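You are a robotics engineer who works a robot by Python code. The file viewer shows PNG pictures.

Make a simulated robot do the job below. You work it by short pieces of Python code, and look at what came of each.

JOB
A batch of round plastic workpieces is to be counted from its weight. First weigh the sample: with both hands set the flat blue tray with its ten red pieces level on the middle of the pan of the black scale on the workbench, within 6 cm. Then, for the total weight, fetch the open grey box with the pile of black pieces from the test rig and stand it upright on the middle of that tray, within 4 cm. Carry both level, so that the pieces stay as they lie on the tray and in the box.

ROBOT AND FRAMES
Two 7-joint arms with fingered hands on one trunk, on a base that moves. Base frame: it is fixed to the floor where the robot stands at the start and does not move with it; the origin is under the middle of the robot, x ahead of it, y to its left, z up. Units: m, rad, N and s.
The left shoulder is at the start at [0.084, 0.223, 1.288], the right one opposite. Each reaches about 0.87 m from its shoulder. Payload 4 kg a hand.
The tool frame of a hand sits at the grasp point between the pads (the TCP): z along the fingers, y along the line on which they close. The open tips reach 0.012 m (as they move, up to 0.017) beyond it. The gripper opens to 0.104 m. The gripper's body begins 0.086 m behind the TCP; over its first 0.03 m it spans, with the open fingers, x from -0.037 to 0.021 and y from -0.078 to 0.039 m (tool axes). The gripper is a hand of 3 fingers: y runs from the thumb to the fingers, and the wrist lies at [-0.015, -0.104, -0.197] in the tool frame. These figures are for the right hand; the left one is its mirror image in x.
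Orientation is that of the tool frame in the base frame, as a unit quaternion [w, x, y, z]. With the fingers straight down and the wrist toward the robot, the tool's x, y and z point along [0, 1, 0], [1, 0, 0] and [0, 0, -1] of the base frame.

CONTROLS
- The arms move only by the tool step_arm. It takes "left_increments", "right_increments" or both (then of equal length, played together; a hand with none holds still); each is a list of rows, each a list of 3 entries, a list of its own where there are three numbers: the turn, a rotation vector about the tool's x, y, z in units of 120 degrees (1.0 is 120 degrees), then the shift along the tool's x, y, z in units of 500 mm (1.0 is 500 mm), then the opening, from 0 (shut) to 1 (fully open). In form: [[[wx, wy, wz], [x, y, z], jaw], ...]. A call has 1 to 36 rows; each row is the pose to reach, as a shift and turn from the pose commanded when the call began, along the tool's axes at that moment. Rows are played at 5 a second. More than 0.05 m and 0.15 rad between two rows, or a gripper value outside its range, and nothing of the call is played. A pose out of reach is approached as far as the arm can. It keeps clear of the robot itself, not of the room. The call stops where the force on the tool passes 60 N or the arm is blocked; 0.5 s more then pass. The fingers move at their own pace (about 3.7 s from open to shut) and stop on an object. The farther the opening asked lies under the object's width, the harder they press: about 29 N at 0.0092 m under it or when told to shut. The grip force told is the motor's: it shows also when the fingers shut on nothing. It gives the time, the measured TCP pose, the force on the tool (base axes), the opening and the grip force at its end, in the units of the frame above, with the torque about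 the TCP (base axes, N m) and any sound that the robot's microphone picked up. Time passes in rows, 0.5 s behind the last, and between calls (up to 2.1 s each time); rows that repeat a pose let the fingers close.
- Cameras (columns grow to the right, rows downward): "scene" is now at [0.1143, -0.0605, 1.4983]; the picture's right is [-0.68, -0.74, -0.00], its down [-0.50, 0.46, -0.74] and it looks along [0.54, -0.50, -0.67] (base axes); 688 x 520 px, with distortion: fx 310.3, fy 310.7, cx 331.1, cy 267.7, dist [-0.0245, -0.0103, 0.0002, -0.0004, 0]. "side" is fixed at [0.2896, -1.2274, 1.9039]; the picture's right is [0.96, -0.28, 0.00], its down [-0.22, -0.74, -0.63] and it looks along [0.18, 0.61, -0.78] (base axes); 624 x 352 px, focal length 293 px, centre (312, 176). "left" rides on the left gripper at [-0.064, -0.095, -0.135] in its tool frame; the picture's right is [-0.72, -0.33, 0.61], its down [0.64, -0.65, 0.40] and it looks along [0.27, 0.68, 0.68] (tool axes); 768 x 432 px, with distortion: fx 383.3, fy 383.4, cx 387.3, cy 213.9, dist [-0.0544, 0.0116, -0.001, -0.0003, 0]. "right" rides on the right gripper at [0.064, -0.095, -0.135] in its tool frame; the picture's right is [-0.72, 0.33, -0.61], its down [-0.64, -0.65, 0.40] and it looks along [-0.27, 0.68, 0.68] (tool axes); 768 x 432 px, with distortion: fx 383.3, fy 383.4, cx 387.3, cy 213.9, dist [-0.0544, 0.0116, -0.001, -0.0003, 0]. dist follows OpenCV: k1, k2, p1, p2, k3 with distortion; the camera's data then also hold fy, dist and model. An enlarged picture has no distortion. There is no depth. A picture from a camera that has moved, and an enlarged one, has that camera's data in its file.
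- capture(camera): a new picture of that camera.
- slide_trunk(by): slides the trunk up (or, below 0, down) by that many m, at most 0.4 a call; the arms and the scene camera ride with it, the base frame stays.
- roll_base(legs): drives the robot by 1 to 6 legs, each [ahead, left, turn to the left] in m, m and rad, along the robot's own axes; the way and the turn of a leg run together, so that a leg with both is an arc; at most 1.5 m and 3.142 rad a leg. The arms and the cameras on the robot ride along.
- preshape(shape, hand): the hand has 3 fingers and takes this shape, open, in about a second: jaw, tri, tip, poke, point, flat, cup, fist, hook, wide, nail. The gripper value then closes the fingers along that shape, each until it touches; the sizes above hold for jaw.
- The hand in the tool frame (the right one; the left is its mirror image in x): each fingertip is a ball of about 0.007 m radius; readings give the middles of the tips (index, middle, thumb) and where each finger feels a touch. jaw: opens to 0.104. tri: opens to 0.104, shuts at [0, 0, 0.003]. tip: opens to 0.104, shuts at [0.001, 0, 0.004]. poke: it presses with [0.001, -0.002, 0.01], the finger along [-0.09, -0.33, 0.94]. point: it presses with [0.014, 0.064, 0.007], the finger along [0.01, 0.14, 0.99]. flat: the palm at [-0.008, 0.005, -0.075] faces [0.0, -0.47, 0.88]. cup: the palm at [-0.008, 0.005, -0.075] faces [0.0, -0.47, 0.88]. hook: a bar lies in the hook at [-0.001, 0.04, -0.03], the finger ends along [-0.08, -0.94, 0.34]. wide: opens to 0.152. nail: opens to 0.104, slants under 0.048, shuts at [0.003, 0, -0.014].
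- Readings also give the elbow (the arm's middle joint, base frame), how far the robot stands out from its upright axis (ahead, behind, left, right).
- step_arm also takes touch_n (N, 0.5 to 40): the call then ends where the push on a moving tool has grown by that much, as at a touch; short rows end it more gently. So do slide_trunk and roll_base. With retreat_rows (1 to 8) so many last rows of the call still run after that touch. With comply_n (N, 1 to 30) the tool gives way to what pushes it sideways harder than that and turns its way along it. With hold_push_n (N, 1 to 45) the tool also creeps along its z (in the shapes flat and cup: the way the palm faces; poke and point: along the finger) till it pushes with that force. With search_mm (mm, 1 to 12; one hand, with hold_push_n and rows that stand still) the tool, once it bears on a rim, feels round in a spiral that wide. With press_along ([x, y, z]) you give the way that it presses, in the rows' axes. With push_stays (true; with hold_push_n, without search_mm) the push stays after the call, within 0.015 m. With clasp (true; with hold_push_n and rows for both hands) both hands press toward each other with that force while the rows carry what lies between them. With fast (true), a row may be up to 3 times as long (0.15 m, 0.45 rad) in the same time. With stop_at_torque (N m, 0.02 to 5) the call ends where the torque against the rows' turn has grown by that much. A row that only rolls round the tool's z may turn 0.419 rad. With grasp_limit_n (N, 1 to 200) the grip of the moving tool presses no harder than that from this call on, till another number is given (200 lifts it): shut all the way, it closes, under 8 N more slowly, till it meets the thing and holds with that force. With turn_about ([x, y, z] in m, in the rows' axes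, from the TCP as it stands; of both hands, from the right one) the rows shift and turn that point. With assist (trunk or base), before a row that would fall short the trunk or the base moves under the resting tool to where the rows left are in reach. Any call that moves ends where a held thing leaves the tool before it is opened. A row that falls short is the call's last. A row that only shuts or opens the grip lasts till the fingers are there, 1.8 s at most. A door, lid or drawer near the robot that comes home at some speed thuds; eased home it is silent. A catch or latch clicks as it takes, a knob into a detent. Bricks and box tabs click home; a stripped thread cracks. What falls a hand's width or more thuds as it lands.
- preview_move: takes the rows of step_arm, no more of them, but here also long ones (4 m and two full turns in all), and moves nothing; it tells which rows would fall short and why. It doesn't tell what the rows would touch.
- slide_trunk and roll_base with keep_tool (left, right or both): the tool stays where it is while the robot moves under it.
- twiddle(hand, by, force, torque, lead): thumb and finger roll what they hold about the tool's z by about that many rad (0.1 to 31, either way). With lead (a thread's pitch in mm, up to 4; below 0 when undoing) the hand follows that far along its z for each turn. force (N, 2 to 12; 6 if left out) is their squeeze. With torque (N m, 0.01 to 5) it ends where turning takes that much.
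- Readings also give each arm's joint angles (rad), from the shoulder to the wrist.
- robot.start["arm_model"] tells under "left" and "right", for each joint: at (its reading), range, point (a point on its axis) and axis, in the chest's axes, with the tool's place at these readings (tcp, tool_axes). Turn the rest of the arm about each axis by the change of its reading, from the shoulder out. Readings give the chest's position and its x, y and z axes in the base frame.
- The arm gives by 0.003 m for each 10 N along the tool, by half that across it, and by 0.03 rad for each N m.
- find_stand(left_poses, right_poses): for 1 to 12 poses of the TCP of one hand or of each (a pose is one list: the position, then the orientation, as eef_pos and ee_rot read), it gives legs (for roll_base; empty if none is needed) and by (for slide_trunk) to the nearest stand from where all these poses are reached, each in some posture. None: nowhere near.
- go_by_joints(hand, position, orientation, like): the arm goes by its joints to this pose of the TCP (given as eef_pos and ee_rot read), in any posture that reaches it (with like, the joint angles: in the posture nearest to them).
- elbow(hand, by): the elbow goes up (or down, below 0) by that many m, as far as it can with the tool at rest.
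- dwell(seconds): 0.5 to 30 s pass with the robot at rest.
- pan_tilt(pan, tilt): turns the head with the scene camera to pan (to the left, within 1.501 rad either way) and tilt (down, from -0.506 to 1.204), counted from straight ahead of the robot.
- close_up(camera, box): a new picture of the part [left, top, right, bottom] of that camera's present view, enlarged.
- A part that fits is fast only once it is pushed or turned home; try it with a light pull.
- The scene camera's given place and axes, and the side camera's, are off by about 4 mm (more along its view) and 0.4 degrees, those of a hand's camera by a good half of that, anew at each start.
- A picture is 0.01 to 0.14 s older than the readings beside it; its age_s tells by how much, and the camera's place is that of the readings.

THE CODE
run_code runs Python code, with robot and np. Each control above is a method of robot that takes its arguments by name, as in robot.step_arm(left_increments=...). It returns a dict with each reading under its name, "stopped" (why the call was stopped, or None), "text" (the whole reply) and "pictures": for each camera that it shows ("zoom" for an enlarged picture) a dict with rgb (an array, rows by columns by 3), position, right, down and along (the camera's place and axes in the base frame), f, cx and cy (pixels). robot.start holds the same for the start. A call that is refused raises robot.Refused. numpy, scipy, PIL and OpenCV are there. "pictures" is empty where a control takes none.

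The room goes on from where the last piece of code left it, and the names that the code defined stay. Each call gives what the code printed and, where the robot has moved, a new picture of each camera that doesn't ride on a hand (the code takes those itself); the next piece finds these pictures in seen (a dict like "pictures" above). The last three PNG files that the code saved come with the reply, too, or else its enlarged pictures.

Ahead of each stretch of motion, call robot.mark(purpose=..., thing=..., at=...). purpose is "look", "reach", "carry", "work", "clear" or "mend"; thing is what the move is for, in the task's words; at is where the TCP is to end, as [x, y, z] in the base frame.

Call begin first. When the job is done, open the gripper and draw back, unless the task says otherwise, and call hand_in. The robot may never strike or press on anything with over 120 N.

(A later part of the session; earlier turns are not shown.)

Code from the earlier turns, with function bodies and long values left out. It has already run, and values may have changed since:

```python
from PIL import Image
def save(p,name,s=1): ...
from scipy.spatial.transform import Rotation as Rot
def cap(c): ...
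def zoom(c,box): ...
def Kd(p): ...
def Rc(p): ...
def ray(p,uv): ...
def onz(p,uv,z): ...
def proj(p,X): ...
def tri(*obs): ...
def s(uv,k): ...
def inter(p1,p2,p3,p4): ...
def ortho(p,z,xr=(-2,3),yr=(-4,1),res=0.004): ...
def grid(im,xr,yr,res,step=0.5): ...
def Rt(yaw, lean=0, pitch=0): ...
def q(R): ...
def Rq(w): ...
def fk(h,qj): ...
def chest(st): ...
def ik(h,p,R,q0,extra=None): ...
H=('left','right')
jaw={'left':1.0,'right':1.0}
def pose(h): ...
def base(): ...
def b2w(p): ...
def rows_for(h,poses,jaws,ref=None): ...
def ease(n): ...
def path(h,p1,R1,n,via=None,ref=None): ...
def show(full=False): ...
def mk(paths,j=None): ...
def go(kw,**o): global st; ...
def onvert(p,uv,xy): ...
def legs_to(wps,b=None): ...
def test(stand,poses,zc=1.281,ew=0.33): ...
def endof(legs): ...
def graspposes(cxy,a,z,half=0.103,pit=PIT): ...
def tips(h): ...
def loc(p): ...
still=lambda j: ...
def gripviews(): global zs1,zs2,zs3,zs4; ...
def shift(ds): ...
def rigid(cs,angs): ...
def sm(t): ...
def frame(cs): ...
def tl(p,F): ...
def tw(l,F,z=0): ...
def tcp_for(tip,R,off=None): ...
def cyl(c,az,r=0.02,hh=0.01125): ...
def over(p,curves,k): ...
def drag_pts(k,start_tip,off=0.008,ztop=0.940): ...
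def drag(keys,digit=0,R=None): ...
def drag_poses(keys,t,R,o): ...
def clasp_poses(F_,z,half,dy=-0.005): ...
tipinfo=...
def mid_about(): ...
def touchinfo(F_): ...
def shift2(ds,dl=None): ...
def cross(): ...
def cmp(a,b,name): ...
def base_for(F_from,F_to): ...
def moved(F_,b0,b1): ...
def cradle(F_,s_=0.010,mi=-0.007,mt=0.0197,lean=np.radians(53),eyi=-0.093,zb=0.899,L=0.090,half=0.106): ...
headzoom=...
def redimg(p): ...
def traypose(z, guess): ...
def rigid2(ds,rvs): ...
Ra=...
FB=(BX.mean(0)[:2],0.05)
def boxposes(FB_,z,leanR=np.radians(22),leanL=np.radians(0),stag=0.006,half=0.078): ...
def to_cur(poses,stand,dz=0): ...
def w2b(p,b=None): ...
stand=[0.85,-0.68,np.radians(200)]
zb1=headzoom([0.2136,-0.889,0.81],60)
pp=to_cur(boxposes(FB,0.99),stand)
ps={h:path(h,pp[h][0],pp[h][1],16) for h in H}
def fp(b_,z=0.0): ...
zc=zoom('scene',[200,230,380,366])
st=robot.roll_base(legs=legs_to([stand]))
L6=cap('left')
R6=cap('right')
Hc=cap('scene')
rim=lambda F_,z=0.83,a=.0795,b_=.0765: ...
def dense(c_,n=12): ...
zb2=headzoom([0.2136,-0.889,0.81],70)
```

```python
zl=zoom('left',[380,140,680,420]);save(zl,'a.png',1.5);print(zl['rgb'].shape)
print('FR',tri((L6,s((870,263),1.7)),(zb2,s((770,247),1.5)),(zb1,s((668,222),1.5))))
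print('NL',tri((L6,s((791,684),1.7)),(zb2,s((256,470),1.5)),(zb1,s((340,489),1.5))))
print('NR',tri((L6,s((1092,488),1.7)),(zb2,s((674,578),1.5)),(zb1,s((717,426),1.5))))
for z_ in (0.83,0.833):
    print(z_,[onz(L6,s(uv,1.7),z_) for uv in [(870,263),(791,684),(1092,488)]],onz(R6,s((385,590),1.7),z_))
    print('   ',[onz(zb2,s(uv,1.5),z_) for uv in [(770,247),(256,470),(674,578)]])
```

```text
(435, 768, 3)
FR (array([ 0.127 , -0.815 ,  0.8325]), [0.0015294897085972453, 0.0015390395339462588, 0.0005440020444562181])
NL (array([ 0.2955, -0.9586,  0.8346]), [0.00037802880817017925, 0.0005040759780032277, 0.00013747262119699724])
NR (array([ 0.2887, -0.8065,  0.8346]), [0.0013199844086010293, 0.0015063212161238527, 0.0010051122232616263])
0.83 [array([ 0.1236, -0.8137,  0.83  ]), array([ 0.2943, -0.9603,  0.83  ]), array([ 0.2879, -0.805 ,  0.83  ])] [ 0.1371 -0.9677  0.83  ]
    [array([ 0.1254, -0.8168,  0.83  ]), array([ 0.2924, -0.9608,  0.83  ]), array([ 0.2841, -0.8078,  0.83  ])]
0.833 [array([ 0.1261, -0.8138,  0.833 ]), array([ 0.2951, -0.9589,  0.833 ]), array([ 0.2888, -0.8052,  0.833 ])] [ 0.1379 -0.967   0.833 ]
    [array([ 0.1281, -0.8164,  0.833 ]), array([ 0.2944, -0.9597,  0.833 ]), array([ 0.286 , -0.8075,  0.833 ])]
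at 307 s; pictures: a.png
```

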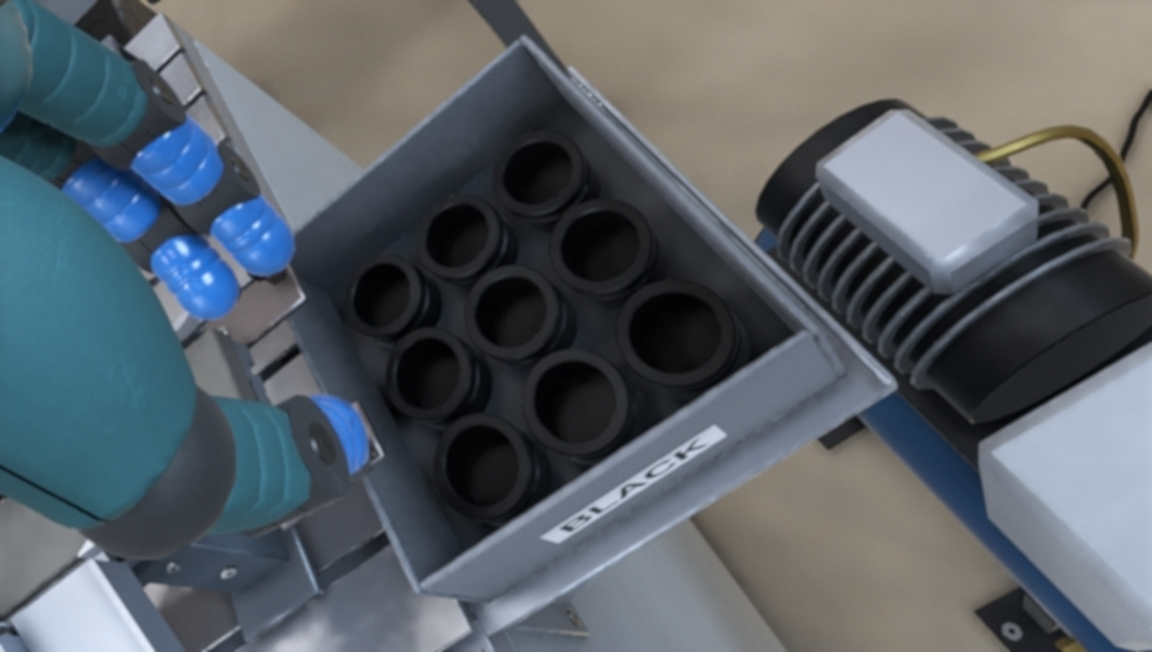

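```python
ul=[(385,297),(459,237),(540,173),(430,375),(513,312),(601,245),(485,465),(577,402),(675,333)]
uh=[(446,303),(552,325),(660,349),(412,380),(520,408),(633,434),(376,466),(488,495),(604,527)]
cs=[onz(zl,s(uv,1.5),0.833) for uv in [(418,592),(524,37),(814,332)]]+[onz(R6,s((385,590),1.7),0.833)]
print(cs)
c_=(cs[0]+cs[1]+cs[2]+cs[3])/4;d_=cs[2]-cs[0];print(c_,np.arctan2(d_[1],d_[0])-np.pi/2,np.linalg.norm(d_));d_=cs[2]-cs[1];print(np.arctan2(d_[1],d_[0]),np.linalg.norm(d_))
FB2=(c_[:2],0.05)
BP=[]
for a,b_ in zip(ul,uh):
    P,e=tri((zl,s(a,1.5)),(zb2,s(b_,1.5)));BP.append(tl(onz(zl,s(a,1.5),0.80),FB2));print(P,np.round(e,4),BP[-1],tl(onz(zb2,s(b_,1.5),0.80),FB2))
BP=np.array(BP);print(BP.mean(0))
print('lip',tri((zl,s((893,381),1.5)),(zb2,s((684,690),1.5))),'box bottom',tri((zl,s((843,377),1.5)),(zb2,s((667,666),1.5))))
print('bracket',tri((zl,s((383,456),1.5)),(zb2,s((364,320),1.5)),(zb1,s((371,343),1.5))))
```

```text
[array([ 0.2931, -0.9583,  0.833 ]), array([ 0.1269, -0.8134,  0.833 ]), array([ 0.2854, -0.8068,  0.833 ]), array([ 0.1379, -0.967 ,  0.833 ])]
[ 0.2108 -0.8864  0.833 ] 0.050570230757293944 0.15172733681581016
0.041666207234324716 0.15863250602801976
[ 0.1582 -0.938   0.7818] [0.0008 0.0008] [-0.0432 -0.0428] [-0.0409 -0.045 ]
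[ 0.1647 -0.89    0.7959] [0.0013 0.0013] [-0.0439  0.0006] [-0.0428 -0.0018]
[ 0.173  -0.8441  0.8114] [0.0014 0.0014] [-0.044   0.0449] [-0.0438  0.0416]
[ 0.2121 -0.9313  0.798 ] [0.0013 0.0013] [ 0.0005 -0.0429] [-0.     -0.0457]
[ 0.2106 -0.8871  0.7993] [0.0016 0.0016] [-0.0001  0.001 ] [ 0.0004 -0.0022]
[ 0.2113 -0.8426  0.8054] [0.0012 0.0012] [-0.0007  0.0447] [-0.0007  0.042 ]
[ 0.2565 -0.928   0.8003] [0.0019 0.0019] [ 0.0439 -0.042 ] [ 0.0428 -0.0458]
[ 0.2565 -0.8838  0.8045] [0.0015 0.0015] [0.044  0.0012] [ 0.0427 -0.0021]
[ 0.2532 -0.8407  0.8019] [0.0009 0.0009] [0.0435 0.0443] [0.0436 0.0425]
[-0.     0.001]
lip (array([ 0.2948, -0.7963,  0.7796]), [0.000674492688753496, 0.0006744926887535434]) box bottom (array([ 0.2849, -0.806 ,  0.7746]), [8.136803149776014e-05, 8.136803149769804e-05])
bracket (array([ 0.2612, -0.9326,  0.8798]), [0.005144548263263989, 0.007091323281870642, 0.002821922814225314])
at 307 s; pictures: none, as the robot has not moved
```

```python
FB2=(np.array([0.2112,-0.8872]),0.05)
pg=boxposes(FB2,0.814)
print(robot.preview_move(**mk({h:path(h,pg[h][0],pg[h][1],10) for h in H}))['text'])
test(base(),pg,zc=1.285)
```

```text
every row is in reach
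left fingertips at the last pose, as now bent (base frame): [[0.264, -0.885, 0.812], [0.265, -0.902, 0.812], [0.31, -0.889, 0.813]]
right fingertips at the last pose, as now bent (base frame): [[0.108, -0.893, 0.814], [0.107, -0.877, 0.808], [0.155, -0.885, 0.813]]
left [ 0.3622 -0.0438 -0.362   1.3875 -0.0178 -1.0856  0.1917] 0.0 0.0 elbow(rob) [ 0.2075  0.1936 -0.2893] wrist [ 0.4942  0.0493 -0.2708]
right [ 0.7146 -0.0373 -0.0347  0.7769 -0.0181 -0.7201  0.7138] 0.0 0.0 elbow(rob) [ 0.3022 -0.1806 -0.2239] wrist [ 0.6081 -0.1083 -0.291 ]
at 307 s; pictures: scene, side
```

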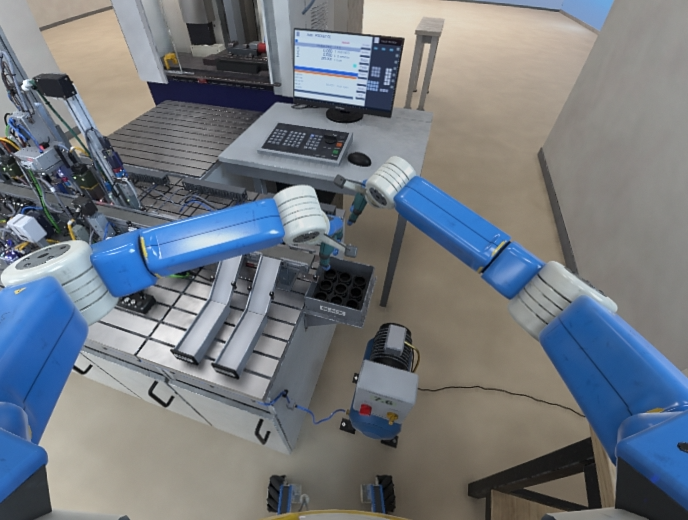

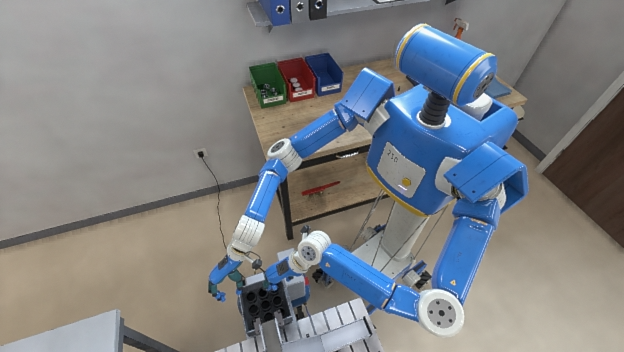

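```python
robot.mark(purpose="reach",thing="open grey box with the black pieces",at=[float(v) for v in pg['left'][0]])
p1=boxposes(FB2,0.853)
go(mk({h:path(h,p1[h][0],p1[h][1],7) for h in H},0.26))
tipinfo(FB2)
L7=cap('left');R7=cap('right')
Image.fromarray(over(L7,[dense(rim(FB2,0.833))],1.7)).save('a.png');Image.fromarray(over(R7,[dense(rim(FB2,0.833))],1.7)).save('b.png')
zb3=headzoom([0.2136,-0.889,0.83],70);Image.fromarray(over(zb3,[rim(FB2,0.833)],1.5)).save('c.png')
```

```text
stopped: None t 308.6 base [0.8405, -0.6813, -2.787] out [0.787, 0.328, 0.389, 0.356] chest [0.8357, -0.6843, 1.2837]
left [0.288, -0.8878, 0.8535] [-0.001, 0.725, -0.689, -0.001] F [-0.2, -0.8, -0.4] T [0.02, 0.04, 0.02] gap 0.0246 grip 0.1
   q [0.89, 0.524, -1.223, 1.536, 0.461, -1.019, 1.049] elbow [0.6335, -1.1038, 1.1198] tips [[-0.0065, 0.0197, 0.0038], [0.0116, 0.0211, 0.0045], [0.0004, -0.0207, 0.0027]]
right [0.1303, -0.8849, 0.8537] [0.13, 0.712, -0.675, 0.142] F [1.0, 0.0, -0.2] T [-0.02, 0.01, -0.01] gap 0.025 grip 0.2
   q [0.845, 0.347, -0.836, 0.984, 0.429, -0.789, 1.257] elbow [0.4266, -0.5442, 1.0987] tips [[0.0057, 0.0202, 0.0038], [-0.0109, 0.0202, 0.0037], [-0.0004, -0.0219, 0.0025]]
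left joints allow a turn about the tool's z of [0.698, -0.873]
right joints allow a turn about the tool's z of [0.873, -0.524]
left [(array([0.057 , 0.0021]), 0.8497), (array([ 0.0974, -0.0048]), 0.8508)]
right [(array([-0.1008, -0.0005]), 0.8522), (array([-0.0588,  0.0059]), 0.8514)]
at 309 s; pictures: scene, side, a.png, b.png, c.png
```

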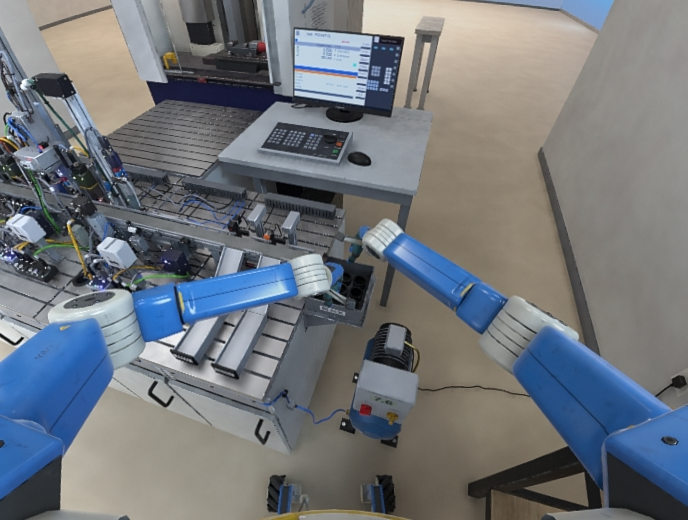

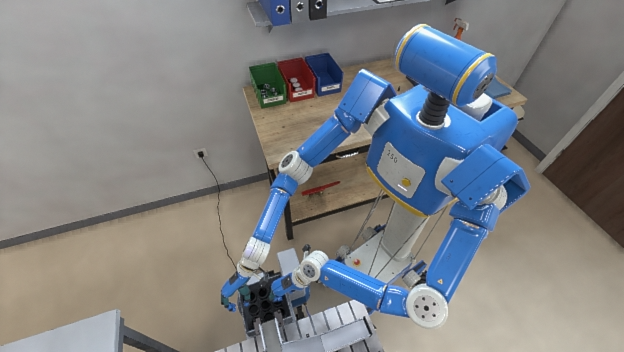

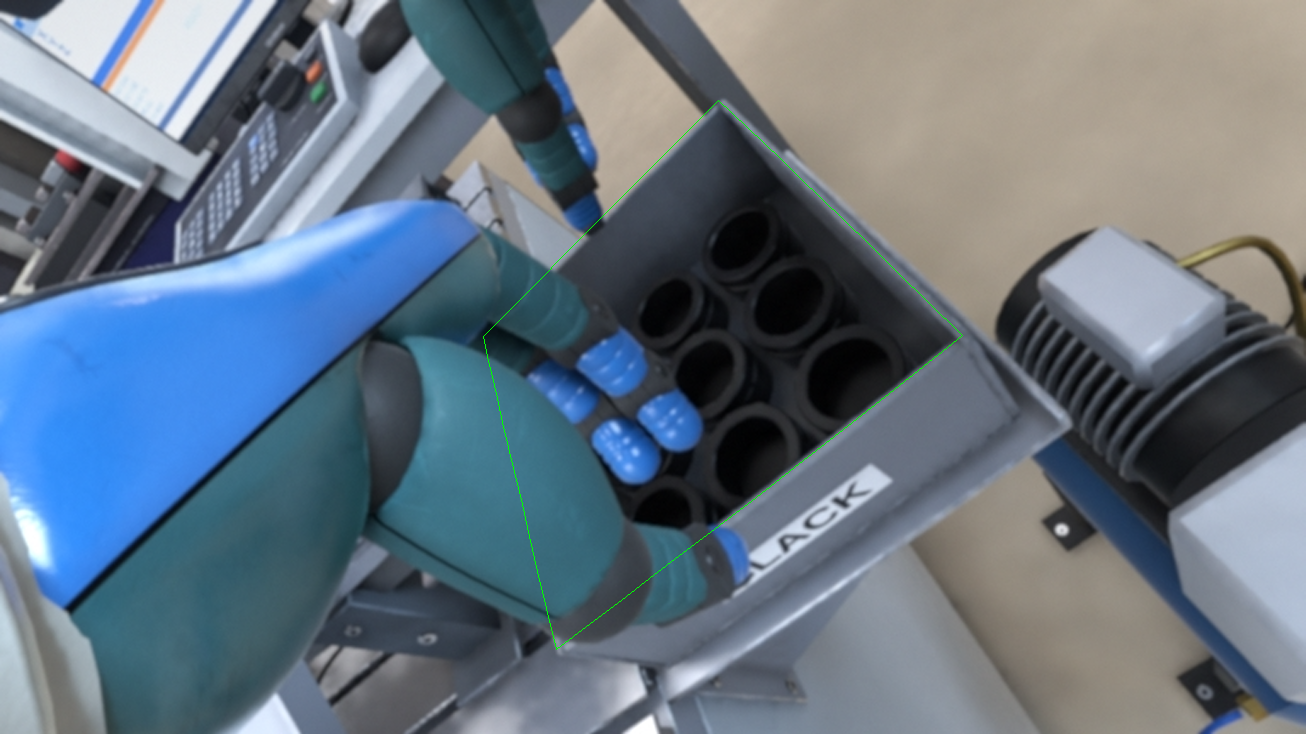

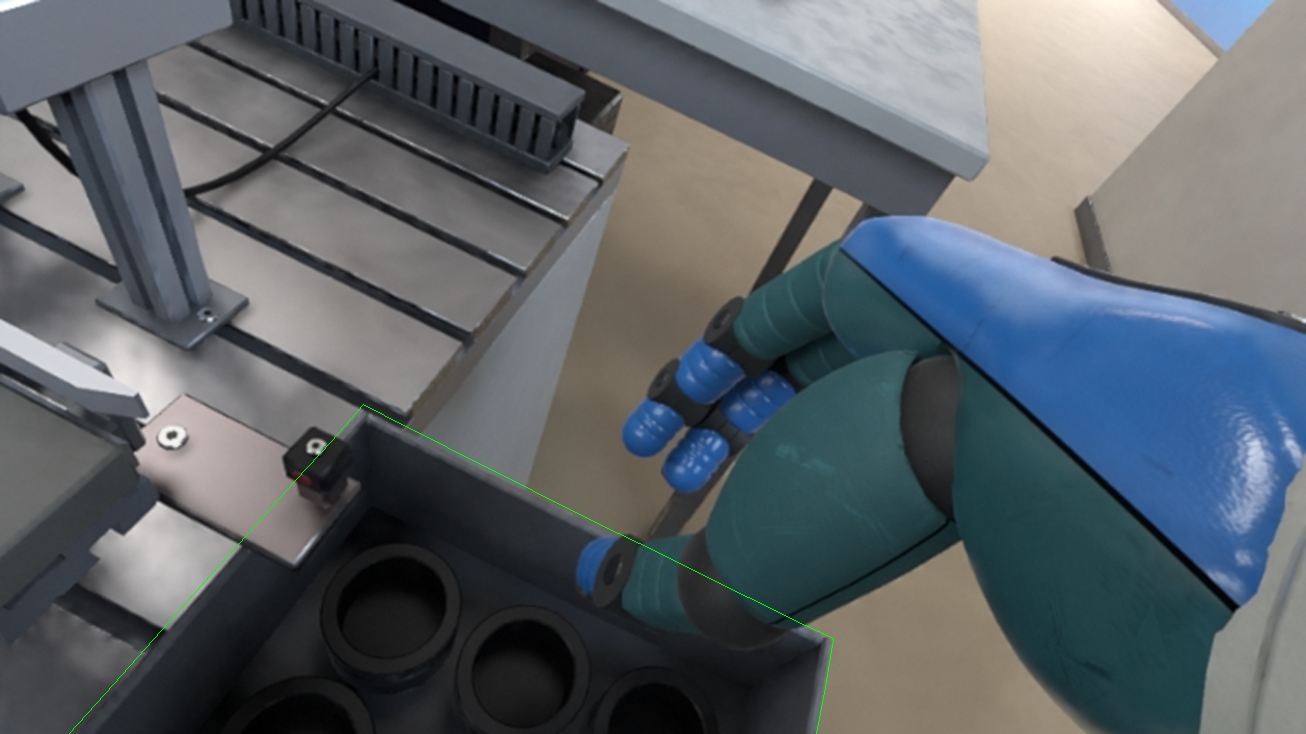

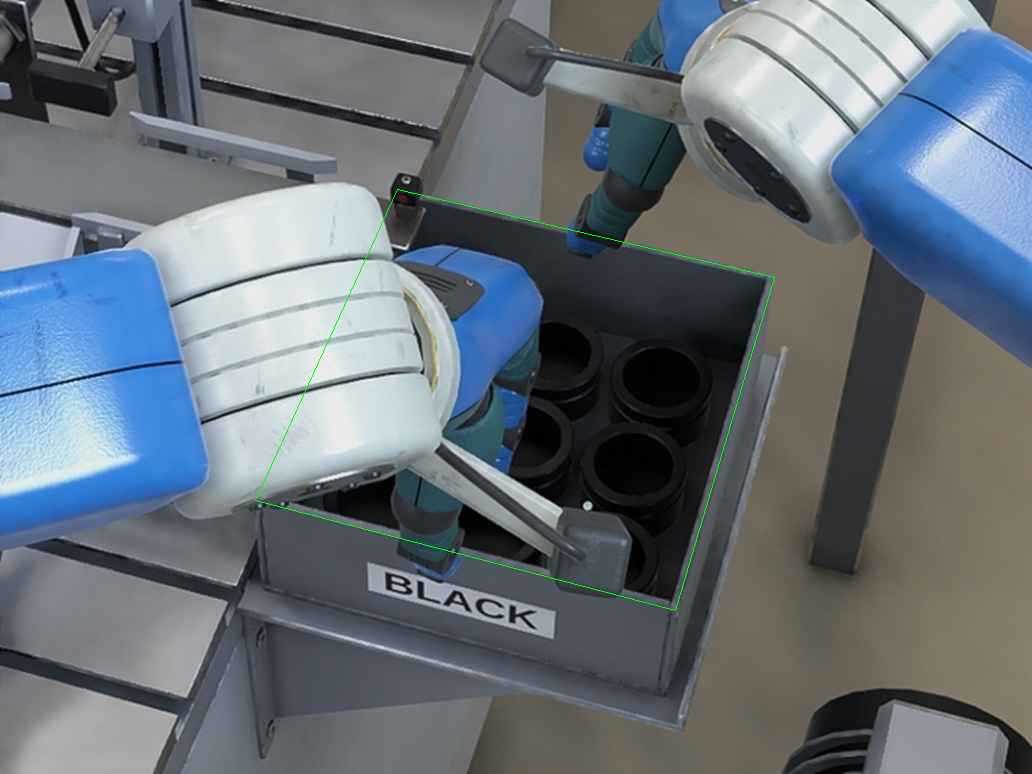

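```python
print('piece top',tri((R7,s((522,672),1.7)),(L7,s((670,312),1.7))),tri((R7,s((391,608),1.7)),(zl,s((385,297),1.5))))
print('corner',tri((R7,s((830,638),1.7)),(L7,s((720,98),1.7))))
pg=boxposes(FB2,0.815,half=0.0775)
go(mk({h:path(h,pg[h][0],pg[h][1],4) for h in H}),touch_n=4)
tipinfo(FB2);touchinfo(FB2)
L8=cap('left');R8=cap('right')
Image.fromarray(over(L8,[dense(rim(FB2,0.833))],1.7)).save('a.png');Image.fromarray(over(R8,[dense(rim(FB2,0.833))],1.7)).save('b.png')
```

```text
piece top (array([ 0.1667, -0.8896,  0.7943]), [0.00015989198367808975, 0.00015989198367803874]) (array([ 0.1714, -0.9311,  0.8022]), [0.00045913169480050326, 0.0004591316948007157])
corner (array([ 0.1274, -0.8145,  0.8322]), [0.0007796146639649848, 0.000779614663964812])
stopped: None t 310.9 base [0.8405, -0.6813, -2.787] out [0.784, 0.328, 0.381, 0.34] chest [0.8363, -0.6845, 1.2845]
left [0.2886, -0.8911, 0.8191] [0.0, 0.725, -0.689, 0.0] F [-0.7, 0.0, 0.7] T [0.01, 0.01, 0.0] gap 0.0246 grip 0.0
   q [0.846, 0.483, -1.241, 1.442, 0.412, -0.944, 1.045] elbow [0.6406, -1.0907, 1.1045] tips [[-0.0065, 0.0197, 0.0038], [0.0116, 0.0211, 0.0045], [0.0004, -0.0207, 0.0027]]
right [0.1338, -0.8853, 0.8183] [0.133, 0.711, -0.677, 0.136] F [-0.1, 0.1, -0.3] T [0.0, 0.0, -0.01] gap 0.025 grip 0.1
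   q [0.838, 0.298, -0.876, 0.864, 0.387, -0.689, 1.293] elbow [0.4351, -0.5582, 1.0976] tips [[0.0057, 0.0202, 0.0038], [-0.0109, 0.0202, 0.0037], [-0.0004, -0.0219, 0.0025]]
left joints allow a turn about the tool's z of [0.698, -0.873]
right joints allow a turn about the tool's z of [0.698, -0.349]
left [(array([ 0.0574, -0.0013]), 0.8153), (array([ 0.0978, -0.0081]), 0.8164)]
right [(array([-0.0974, -0.0009]), 0.817), (array([-0.0553,  0.0052]), 0.8157)]
left touch []
right touch []
at 311 s; pictures: scene, side, a.png, b.png
```

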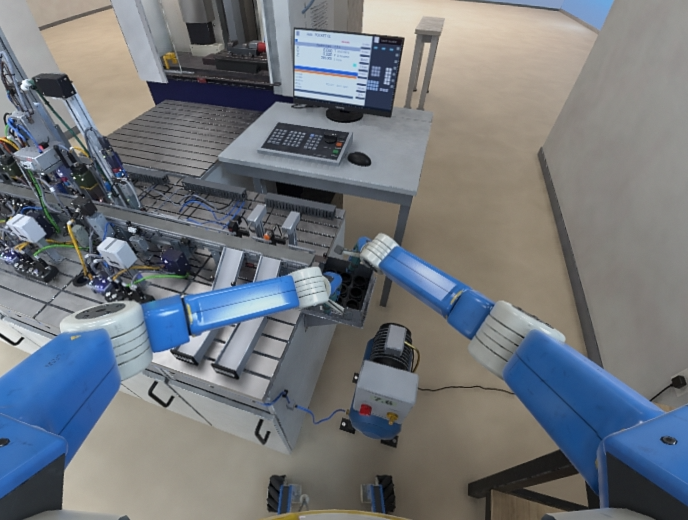

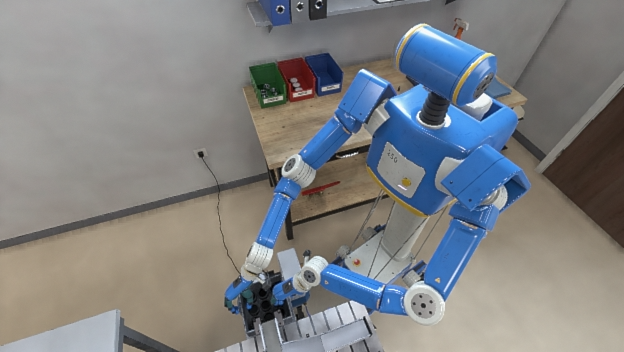

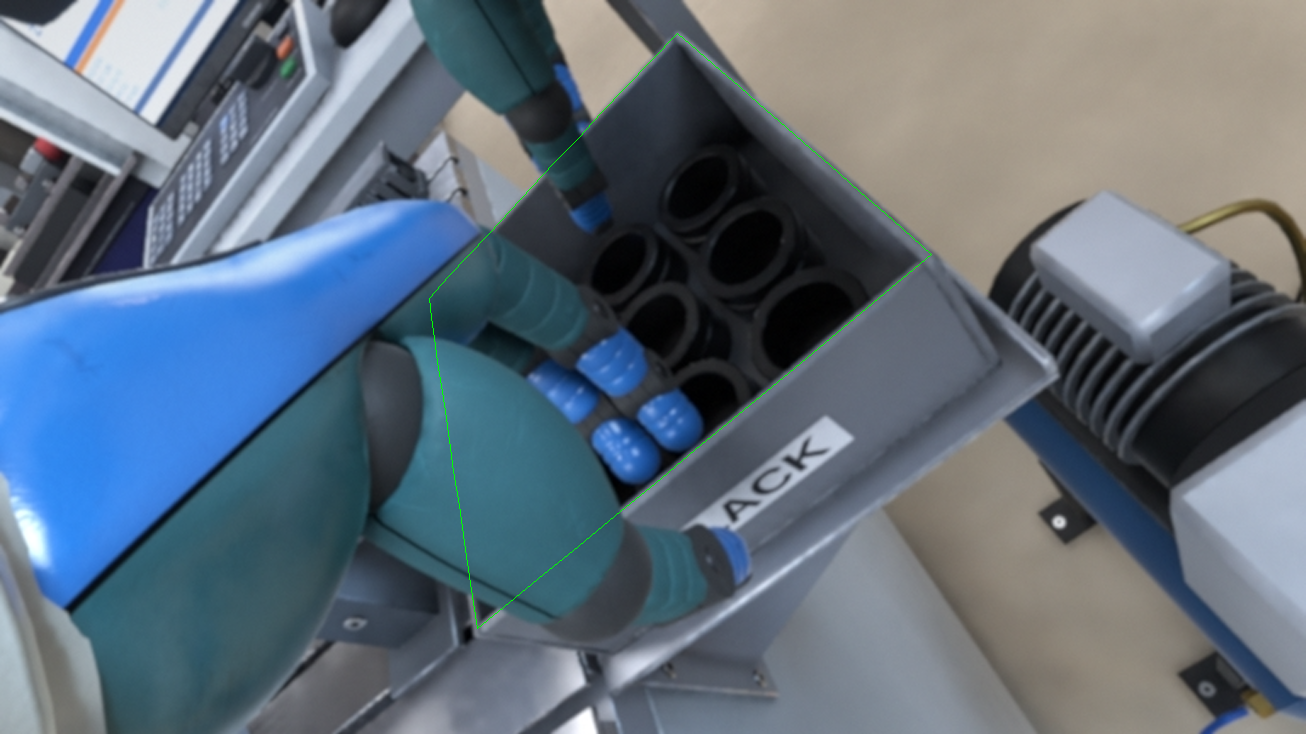

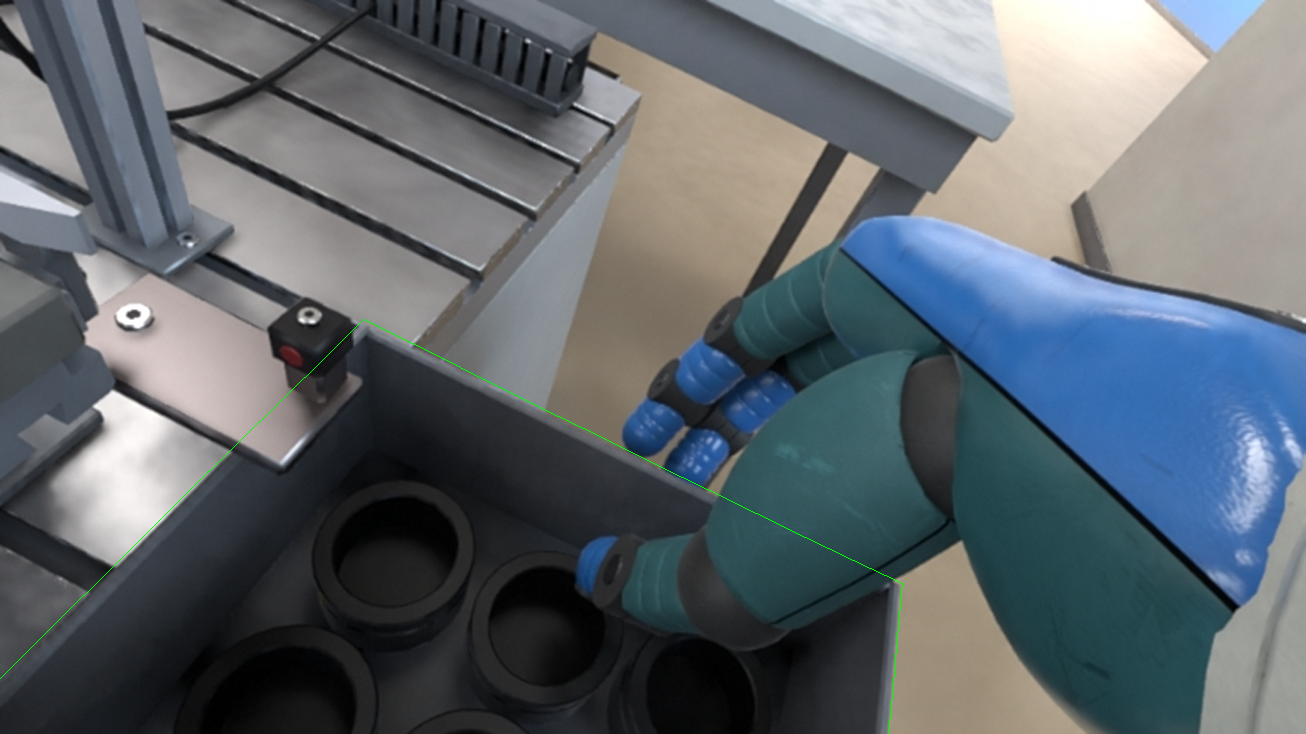

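```python
ps={'left':[(pose('left')[0]+[0,0,-0.002],pose('left')[1])]*4,'right':[(pose('right')[0]+[-0.0008,0,-0.002],pose('right')[1])]*4}
go(mk(ps,0.0),grasp_limit_n=18)
tipinfo(FB2);touchinfo(FB2)
L9=cap('left');R9=cap('right')
Image.fromarray(over(L9,[dense(rim(FB2,0.833))],1.7)).save('a.png');Image.fromarray(over(R9,[dense(rim(FB2,0.833))],1.7)).save('b.png')
```

```text
stopped: None t 312.2 base [0.8405, -0.6813, -2.787] out [0.775, 0.328, 0.381, 0.337] chest [0.8364, -0.6844, 1.2845]
left [0.2892, -0.8905, 0.8163] [0.0, 0.725, -0.689, 0.001] F [2.2, 0.1, 0.4] T [-0.01, 0.02, -0.01] gap 0.0013 grip 18.3
   q [0.845, 0.482, -1.241, 1.438, 0.41, -0.941, 1.045] elbow [0.6376, -1.0889, 1.1053] tips [[-0.0056, 0.0053, 0.0031], [0.0111, 0.0064, 0.0026], [-0.0002, -0.0075, 0.0034]]
right [0.1312, -0.8836, 0.8164] [0.133, 0.711, -0.677, 0.136] F [-2.0, 0.5, 0.3] T [-0.01, 0.01, 0.0] gap 0.001 grip 18.3
   q [0.843, 0.293, -0.876, 0.845, 0.394, -0.677, 1.285] elbow [0.4354, -0.5568, 1.0965] tips [[0.0059, 0.0058, 0.0039], [-0.0111, 0.0061, 0.0036], [-0.0007, -0.0091, 0.0033]]
left_mean force [0.3, 0.08, 0.17]
left_touch [[-0.0056, 0.0002, 0.003], [0.0111, 0.0, 0.003], [0.0001, -0.0033, 0.0028]]
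right_mean force [-0.51, 0.02, 0.27]
right_touch [[0.0057, 0.0003, 0.0036], [-0.0114, 0.0005, 0.004], [0.0008, -0.0032, 0.0031]]
left joints allow a turn about the tool's z of [0.698, -0.873]
right joints allow a turn about the tool's z of [0.698, -0.349]
left [(array([ 0.0724, -0.0016]), 0.8132), (array([ 0.0852, -0.007 ]), 0.8129)]
right [(array([-0.0855,  0.0007]), 0.815), (array([-0.0706,  0.007 ]), 0.813)]
left touch [(array([ 0.0775, -0.0016]), 0.8133), (array([ 0.0778, -0.0183]), 0.8133), (array([ 0.081 , -0.0073]), 0.8135)]
right touch [(array([-0.08 ,  0.001]), 0.8152), (array([-0.0802,  0.0167]), 0.8084), (array([-0.0765,  0.0057]), 0.8138)]
at 312 s; pictures: scene, side, a.png, b.png
```

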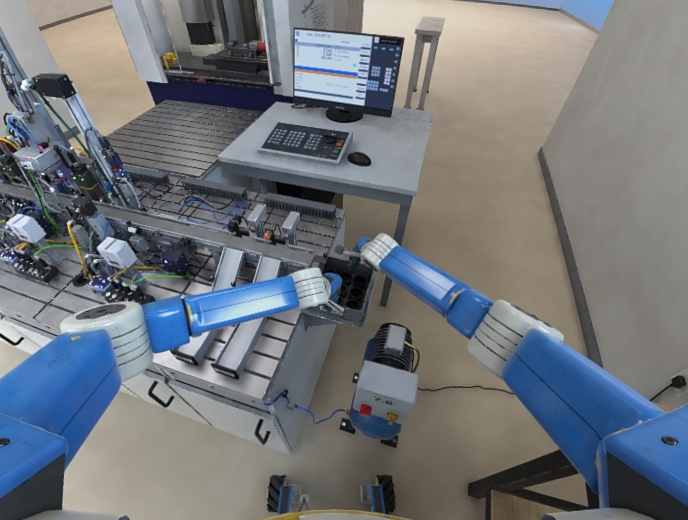

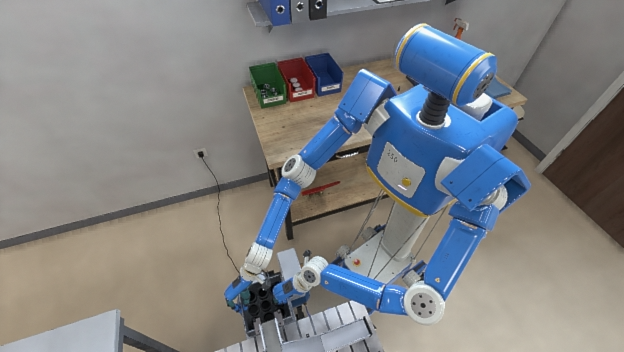

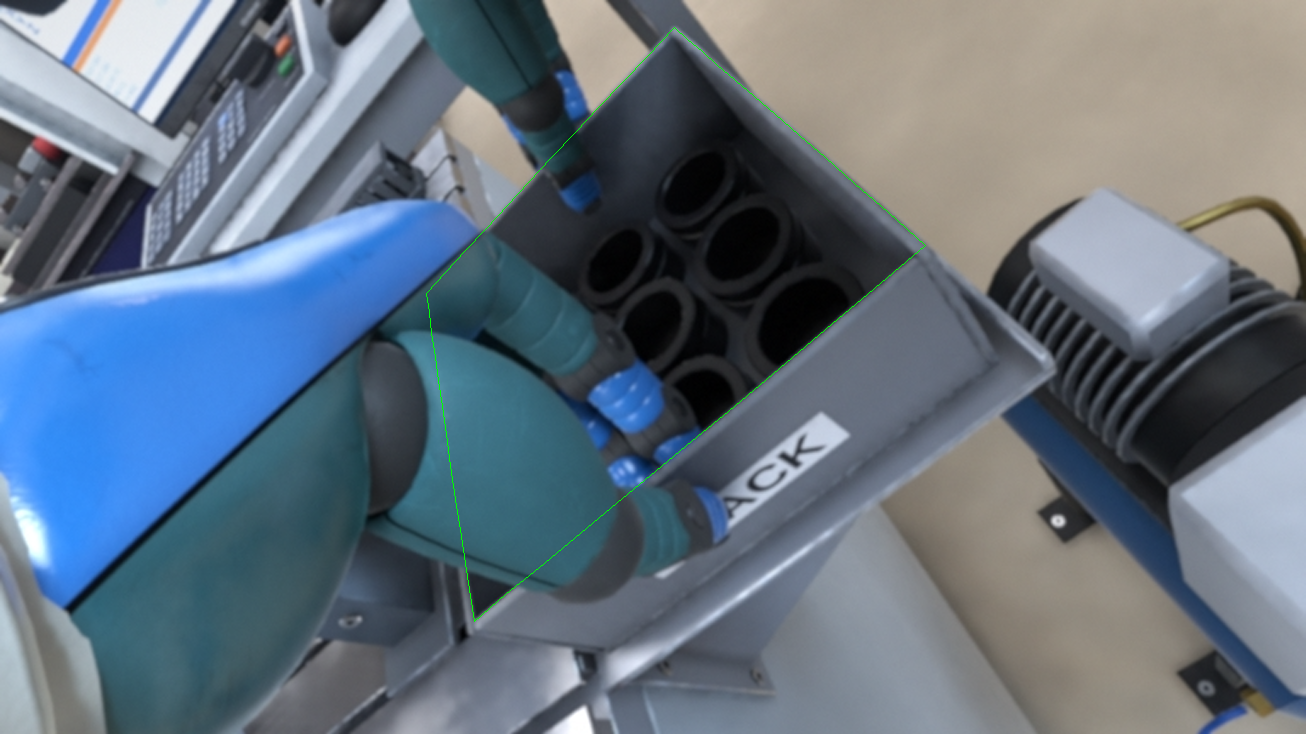

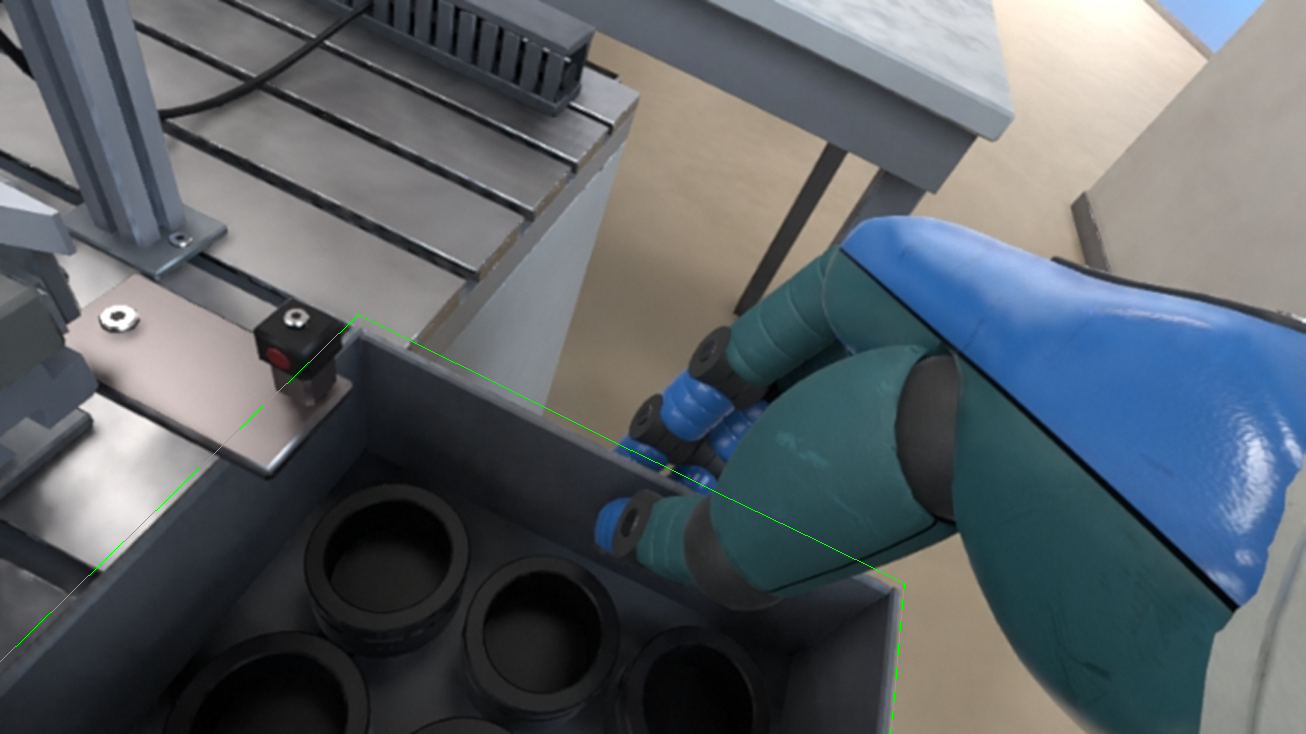

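```python
Pb,e=tri((R7,s((297,566),1.7)),(R9,s((270,473),1.7)),(R6,s((356,722),1.7)));print('bracket',Pb,e)
assert Pb[2]>0.853
# box frame relative to each hand
def relbox(h): p,R=pose(h);return R.inv().apply(rim(FB2,0.833)-p)
RB={h:relbox(h) for h in H}
def held(h): p,R=pose(h);return p+R.apply(RB[h])
robot.mark(purpose="carry",thing="open grey box with the black pieces",at=[1.375,-0.07,0.963])
go(mk(shift([[0,0,z_] for z_ in (0.002,0.006,0.011,0.014,0.014,0.014,0.014)])))
tipinfo(FB2);touchinfo(FB2)
def hv():
    global La,Ra
    La=cap('left');Ra=cap('right')
    Image.fromarray(over(La,[dense(held('left'))],1.7)).save('a.png');Image.fromarray(over(Ra,[dense(held('right'))],1.7)).save('b.png')
hv()
zb4=headzoom([0.2136,-0.889,0.81],55);save(zb4,'c.png',1.5)
```

```text
bracket [ 0.1902 -0.9393  0.8627] [0.0008767425870776159, 0.0005432757054377263, 0.00034219589652242276]
stopped: None t 313.9 base [0.8405, -0.6813, -2.787] out [0.774, 0.328, 0.386, 0.346] chest [0.8365, -0.6836, 1.2849]
left [0.288, -0.8925, 0.8297] [-0.001, 0.726, -0.688, 0.0] F [3.5, -1.1, -2.2] T [-0.01, -0.03, -0.02] gap 0.0012 grip 17.9
   q [0.857, 0.501, -1.227, 1.477, 0.429, -0.97, 1.038] elbow [0.6395, -1.0976, 1.1117] tips [[-0.0071, 0.0043, 0.0038], [0.0102, 0.005, 0.003], [-0.0009, -0.0077, 0.0021]]
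right [0.1295, -0.8824, 0.8301] [0.133, 0.71, -0.678, 0.136] F [-3.2, 1.0, -2.6] T [-0.01, 0.03, 0.01] gap 0.0001 grip 17.7
   q [0.838, 0.319, -0.866, 0.909, 0.396, -0.724, 1.288] elbow [0.433, -0.5507, 1.0995] tips [[0.0027, 0.0054, 0.0043], [-0.0106, 0.0048, 0.0036], [-0.0005, -0.0079, 0.0028]]
left_mean force [2.66, -0.62, -1.27]
left_touch [[-0.0073, -0.0004, 0.0028], [0.0114, -0.0005, 0.003], [-0.0005, -0.003, 0.002]]
right_mean force [-2.44, 0.44, -1.71]
right_touch [[0.0024, 0.0009, 0.0045], [-0.0107, 0.0008, 0.004], [-0.0016, -0.0027, 0.0018]]
left joints allow a turn about the tool's z of [0.698, -0.873]
right joints allow a turn about the tool's z of [0.698, -0.524]
left [(array([ 0.0721, -0.002 ]), 0.8259), (array([ 0.0841, -0.0082]), 0.8276)]
right [(array([-0.0868,  0.0048]), 0.8271), (array([-0.0735,  0.0083]), 0.8273)]
left touch [(array([ 0.0768, -0.0018]), 0.8269), (array([ 0.077 , -0.0205]), 0.8267), (array([ 0.0794, -0.0086]), 0.8277)]
right touch [(array([-0.0823,  0.005 ]), 0.8268), (array([-0.0822,  0.0173]), 0.8224), (array([-0.0787,  0.0097]), 0.8278)]
at 314 s; pictures: scene, side, a.png, b.png, c.png
```

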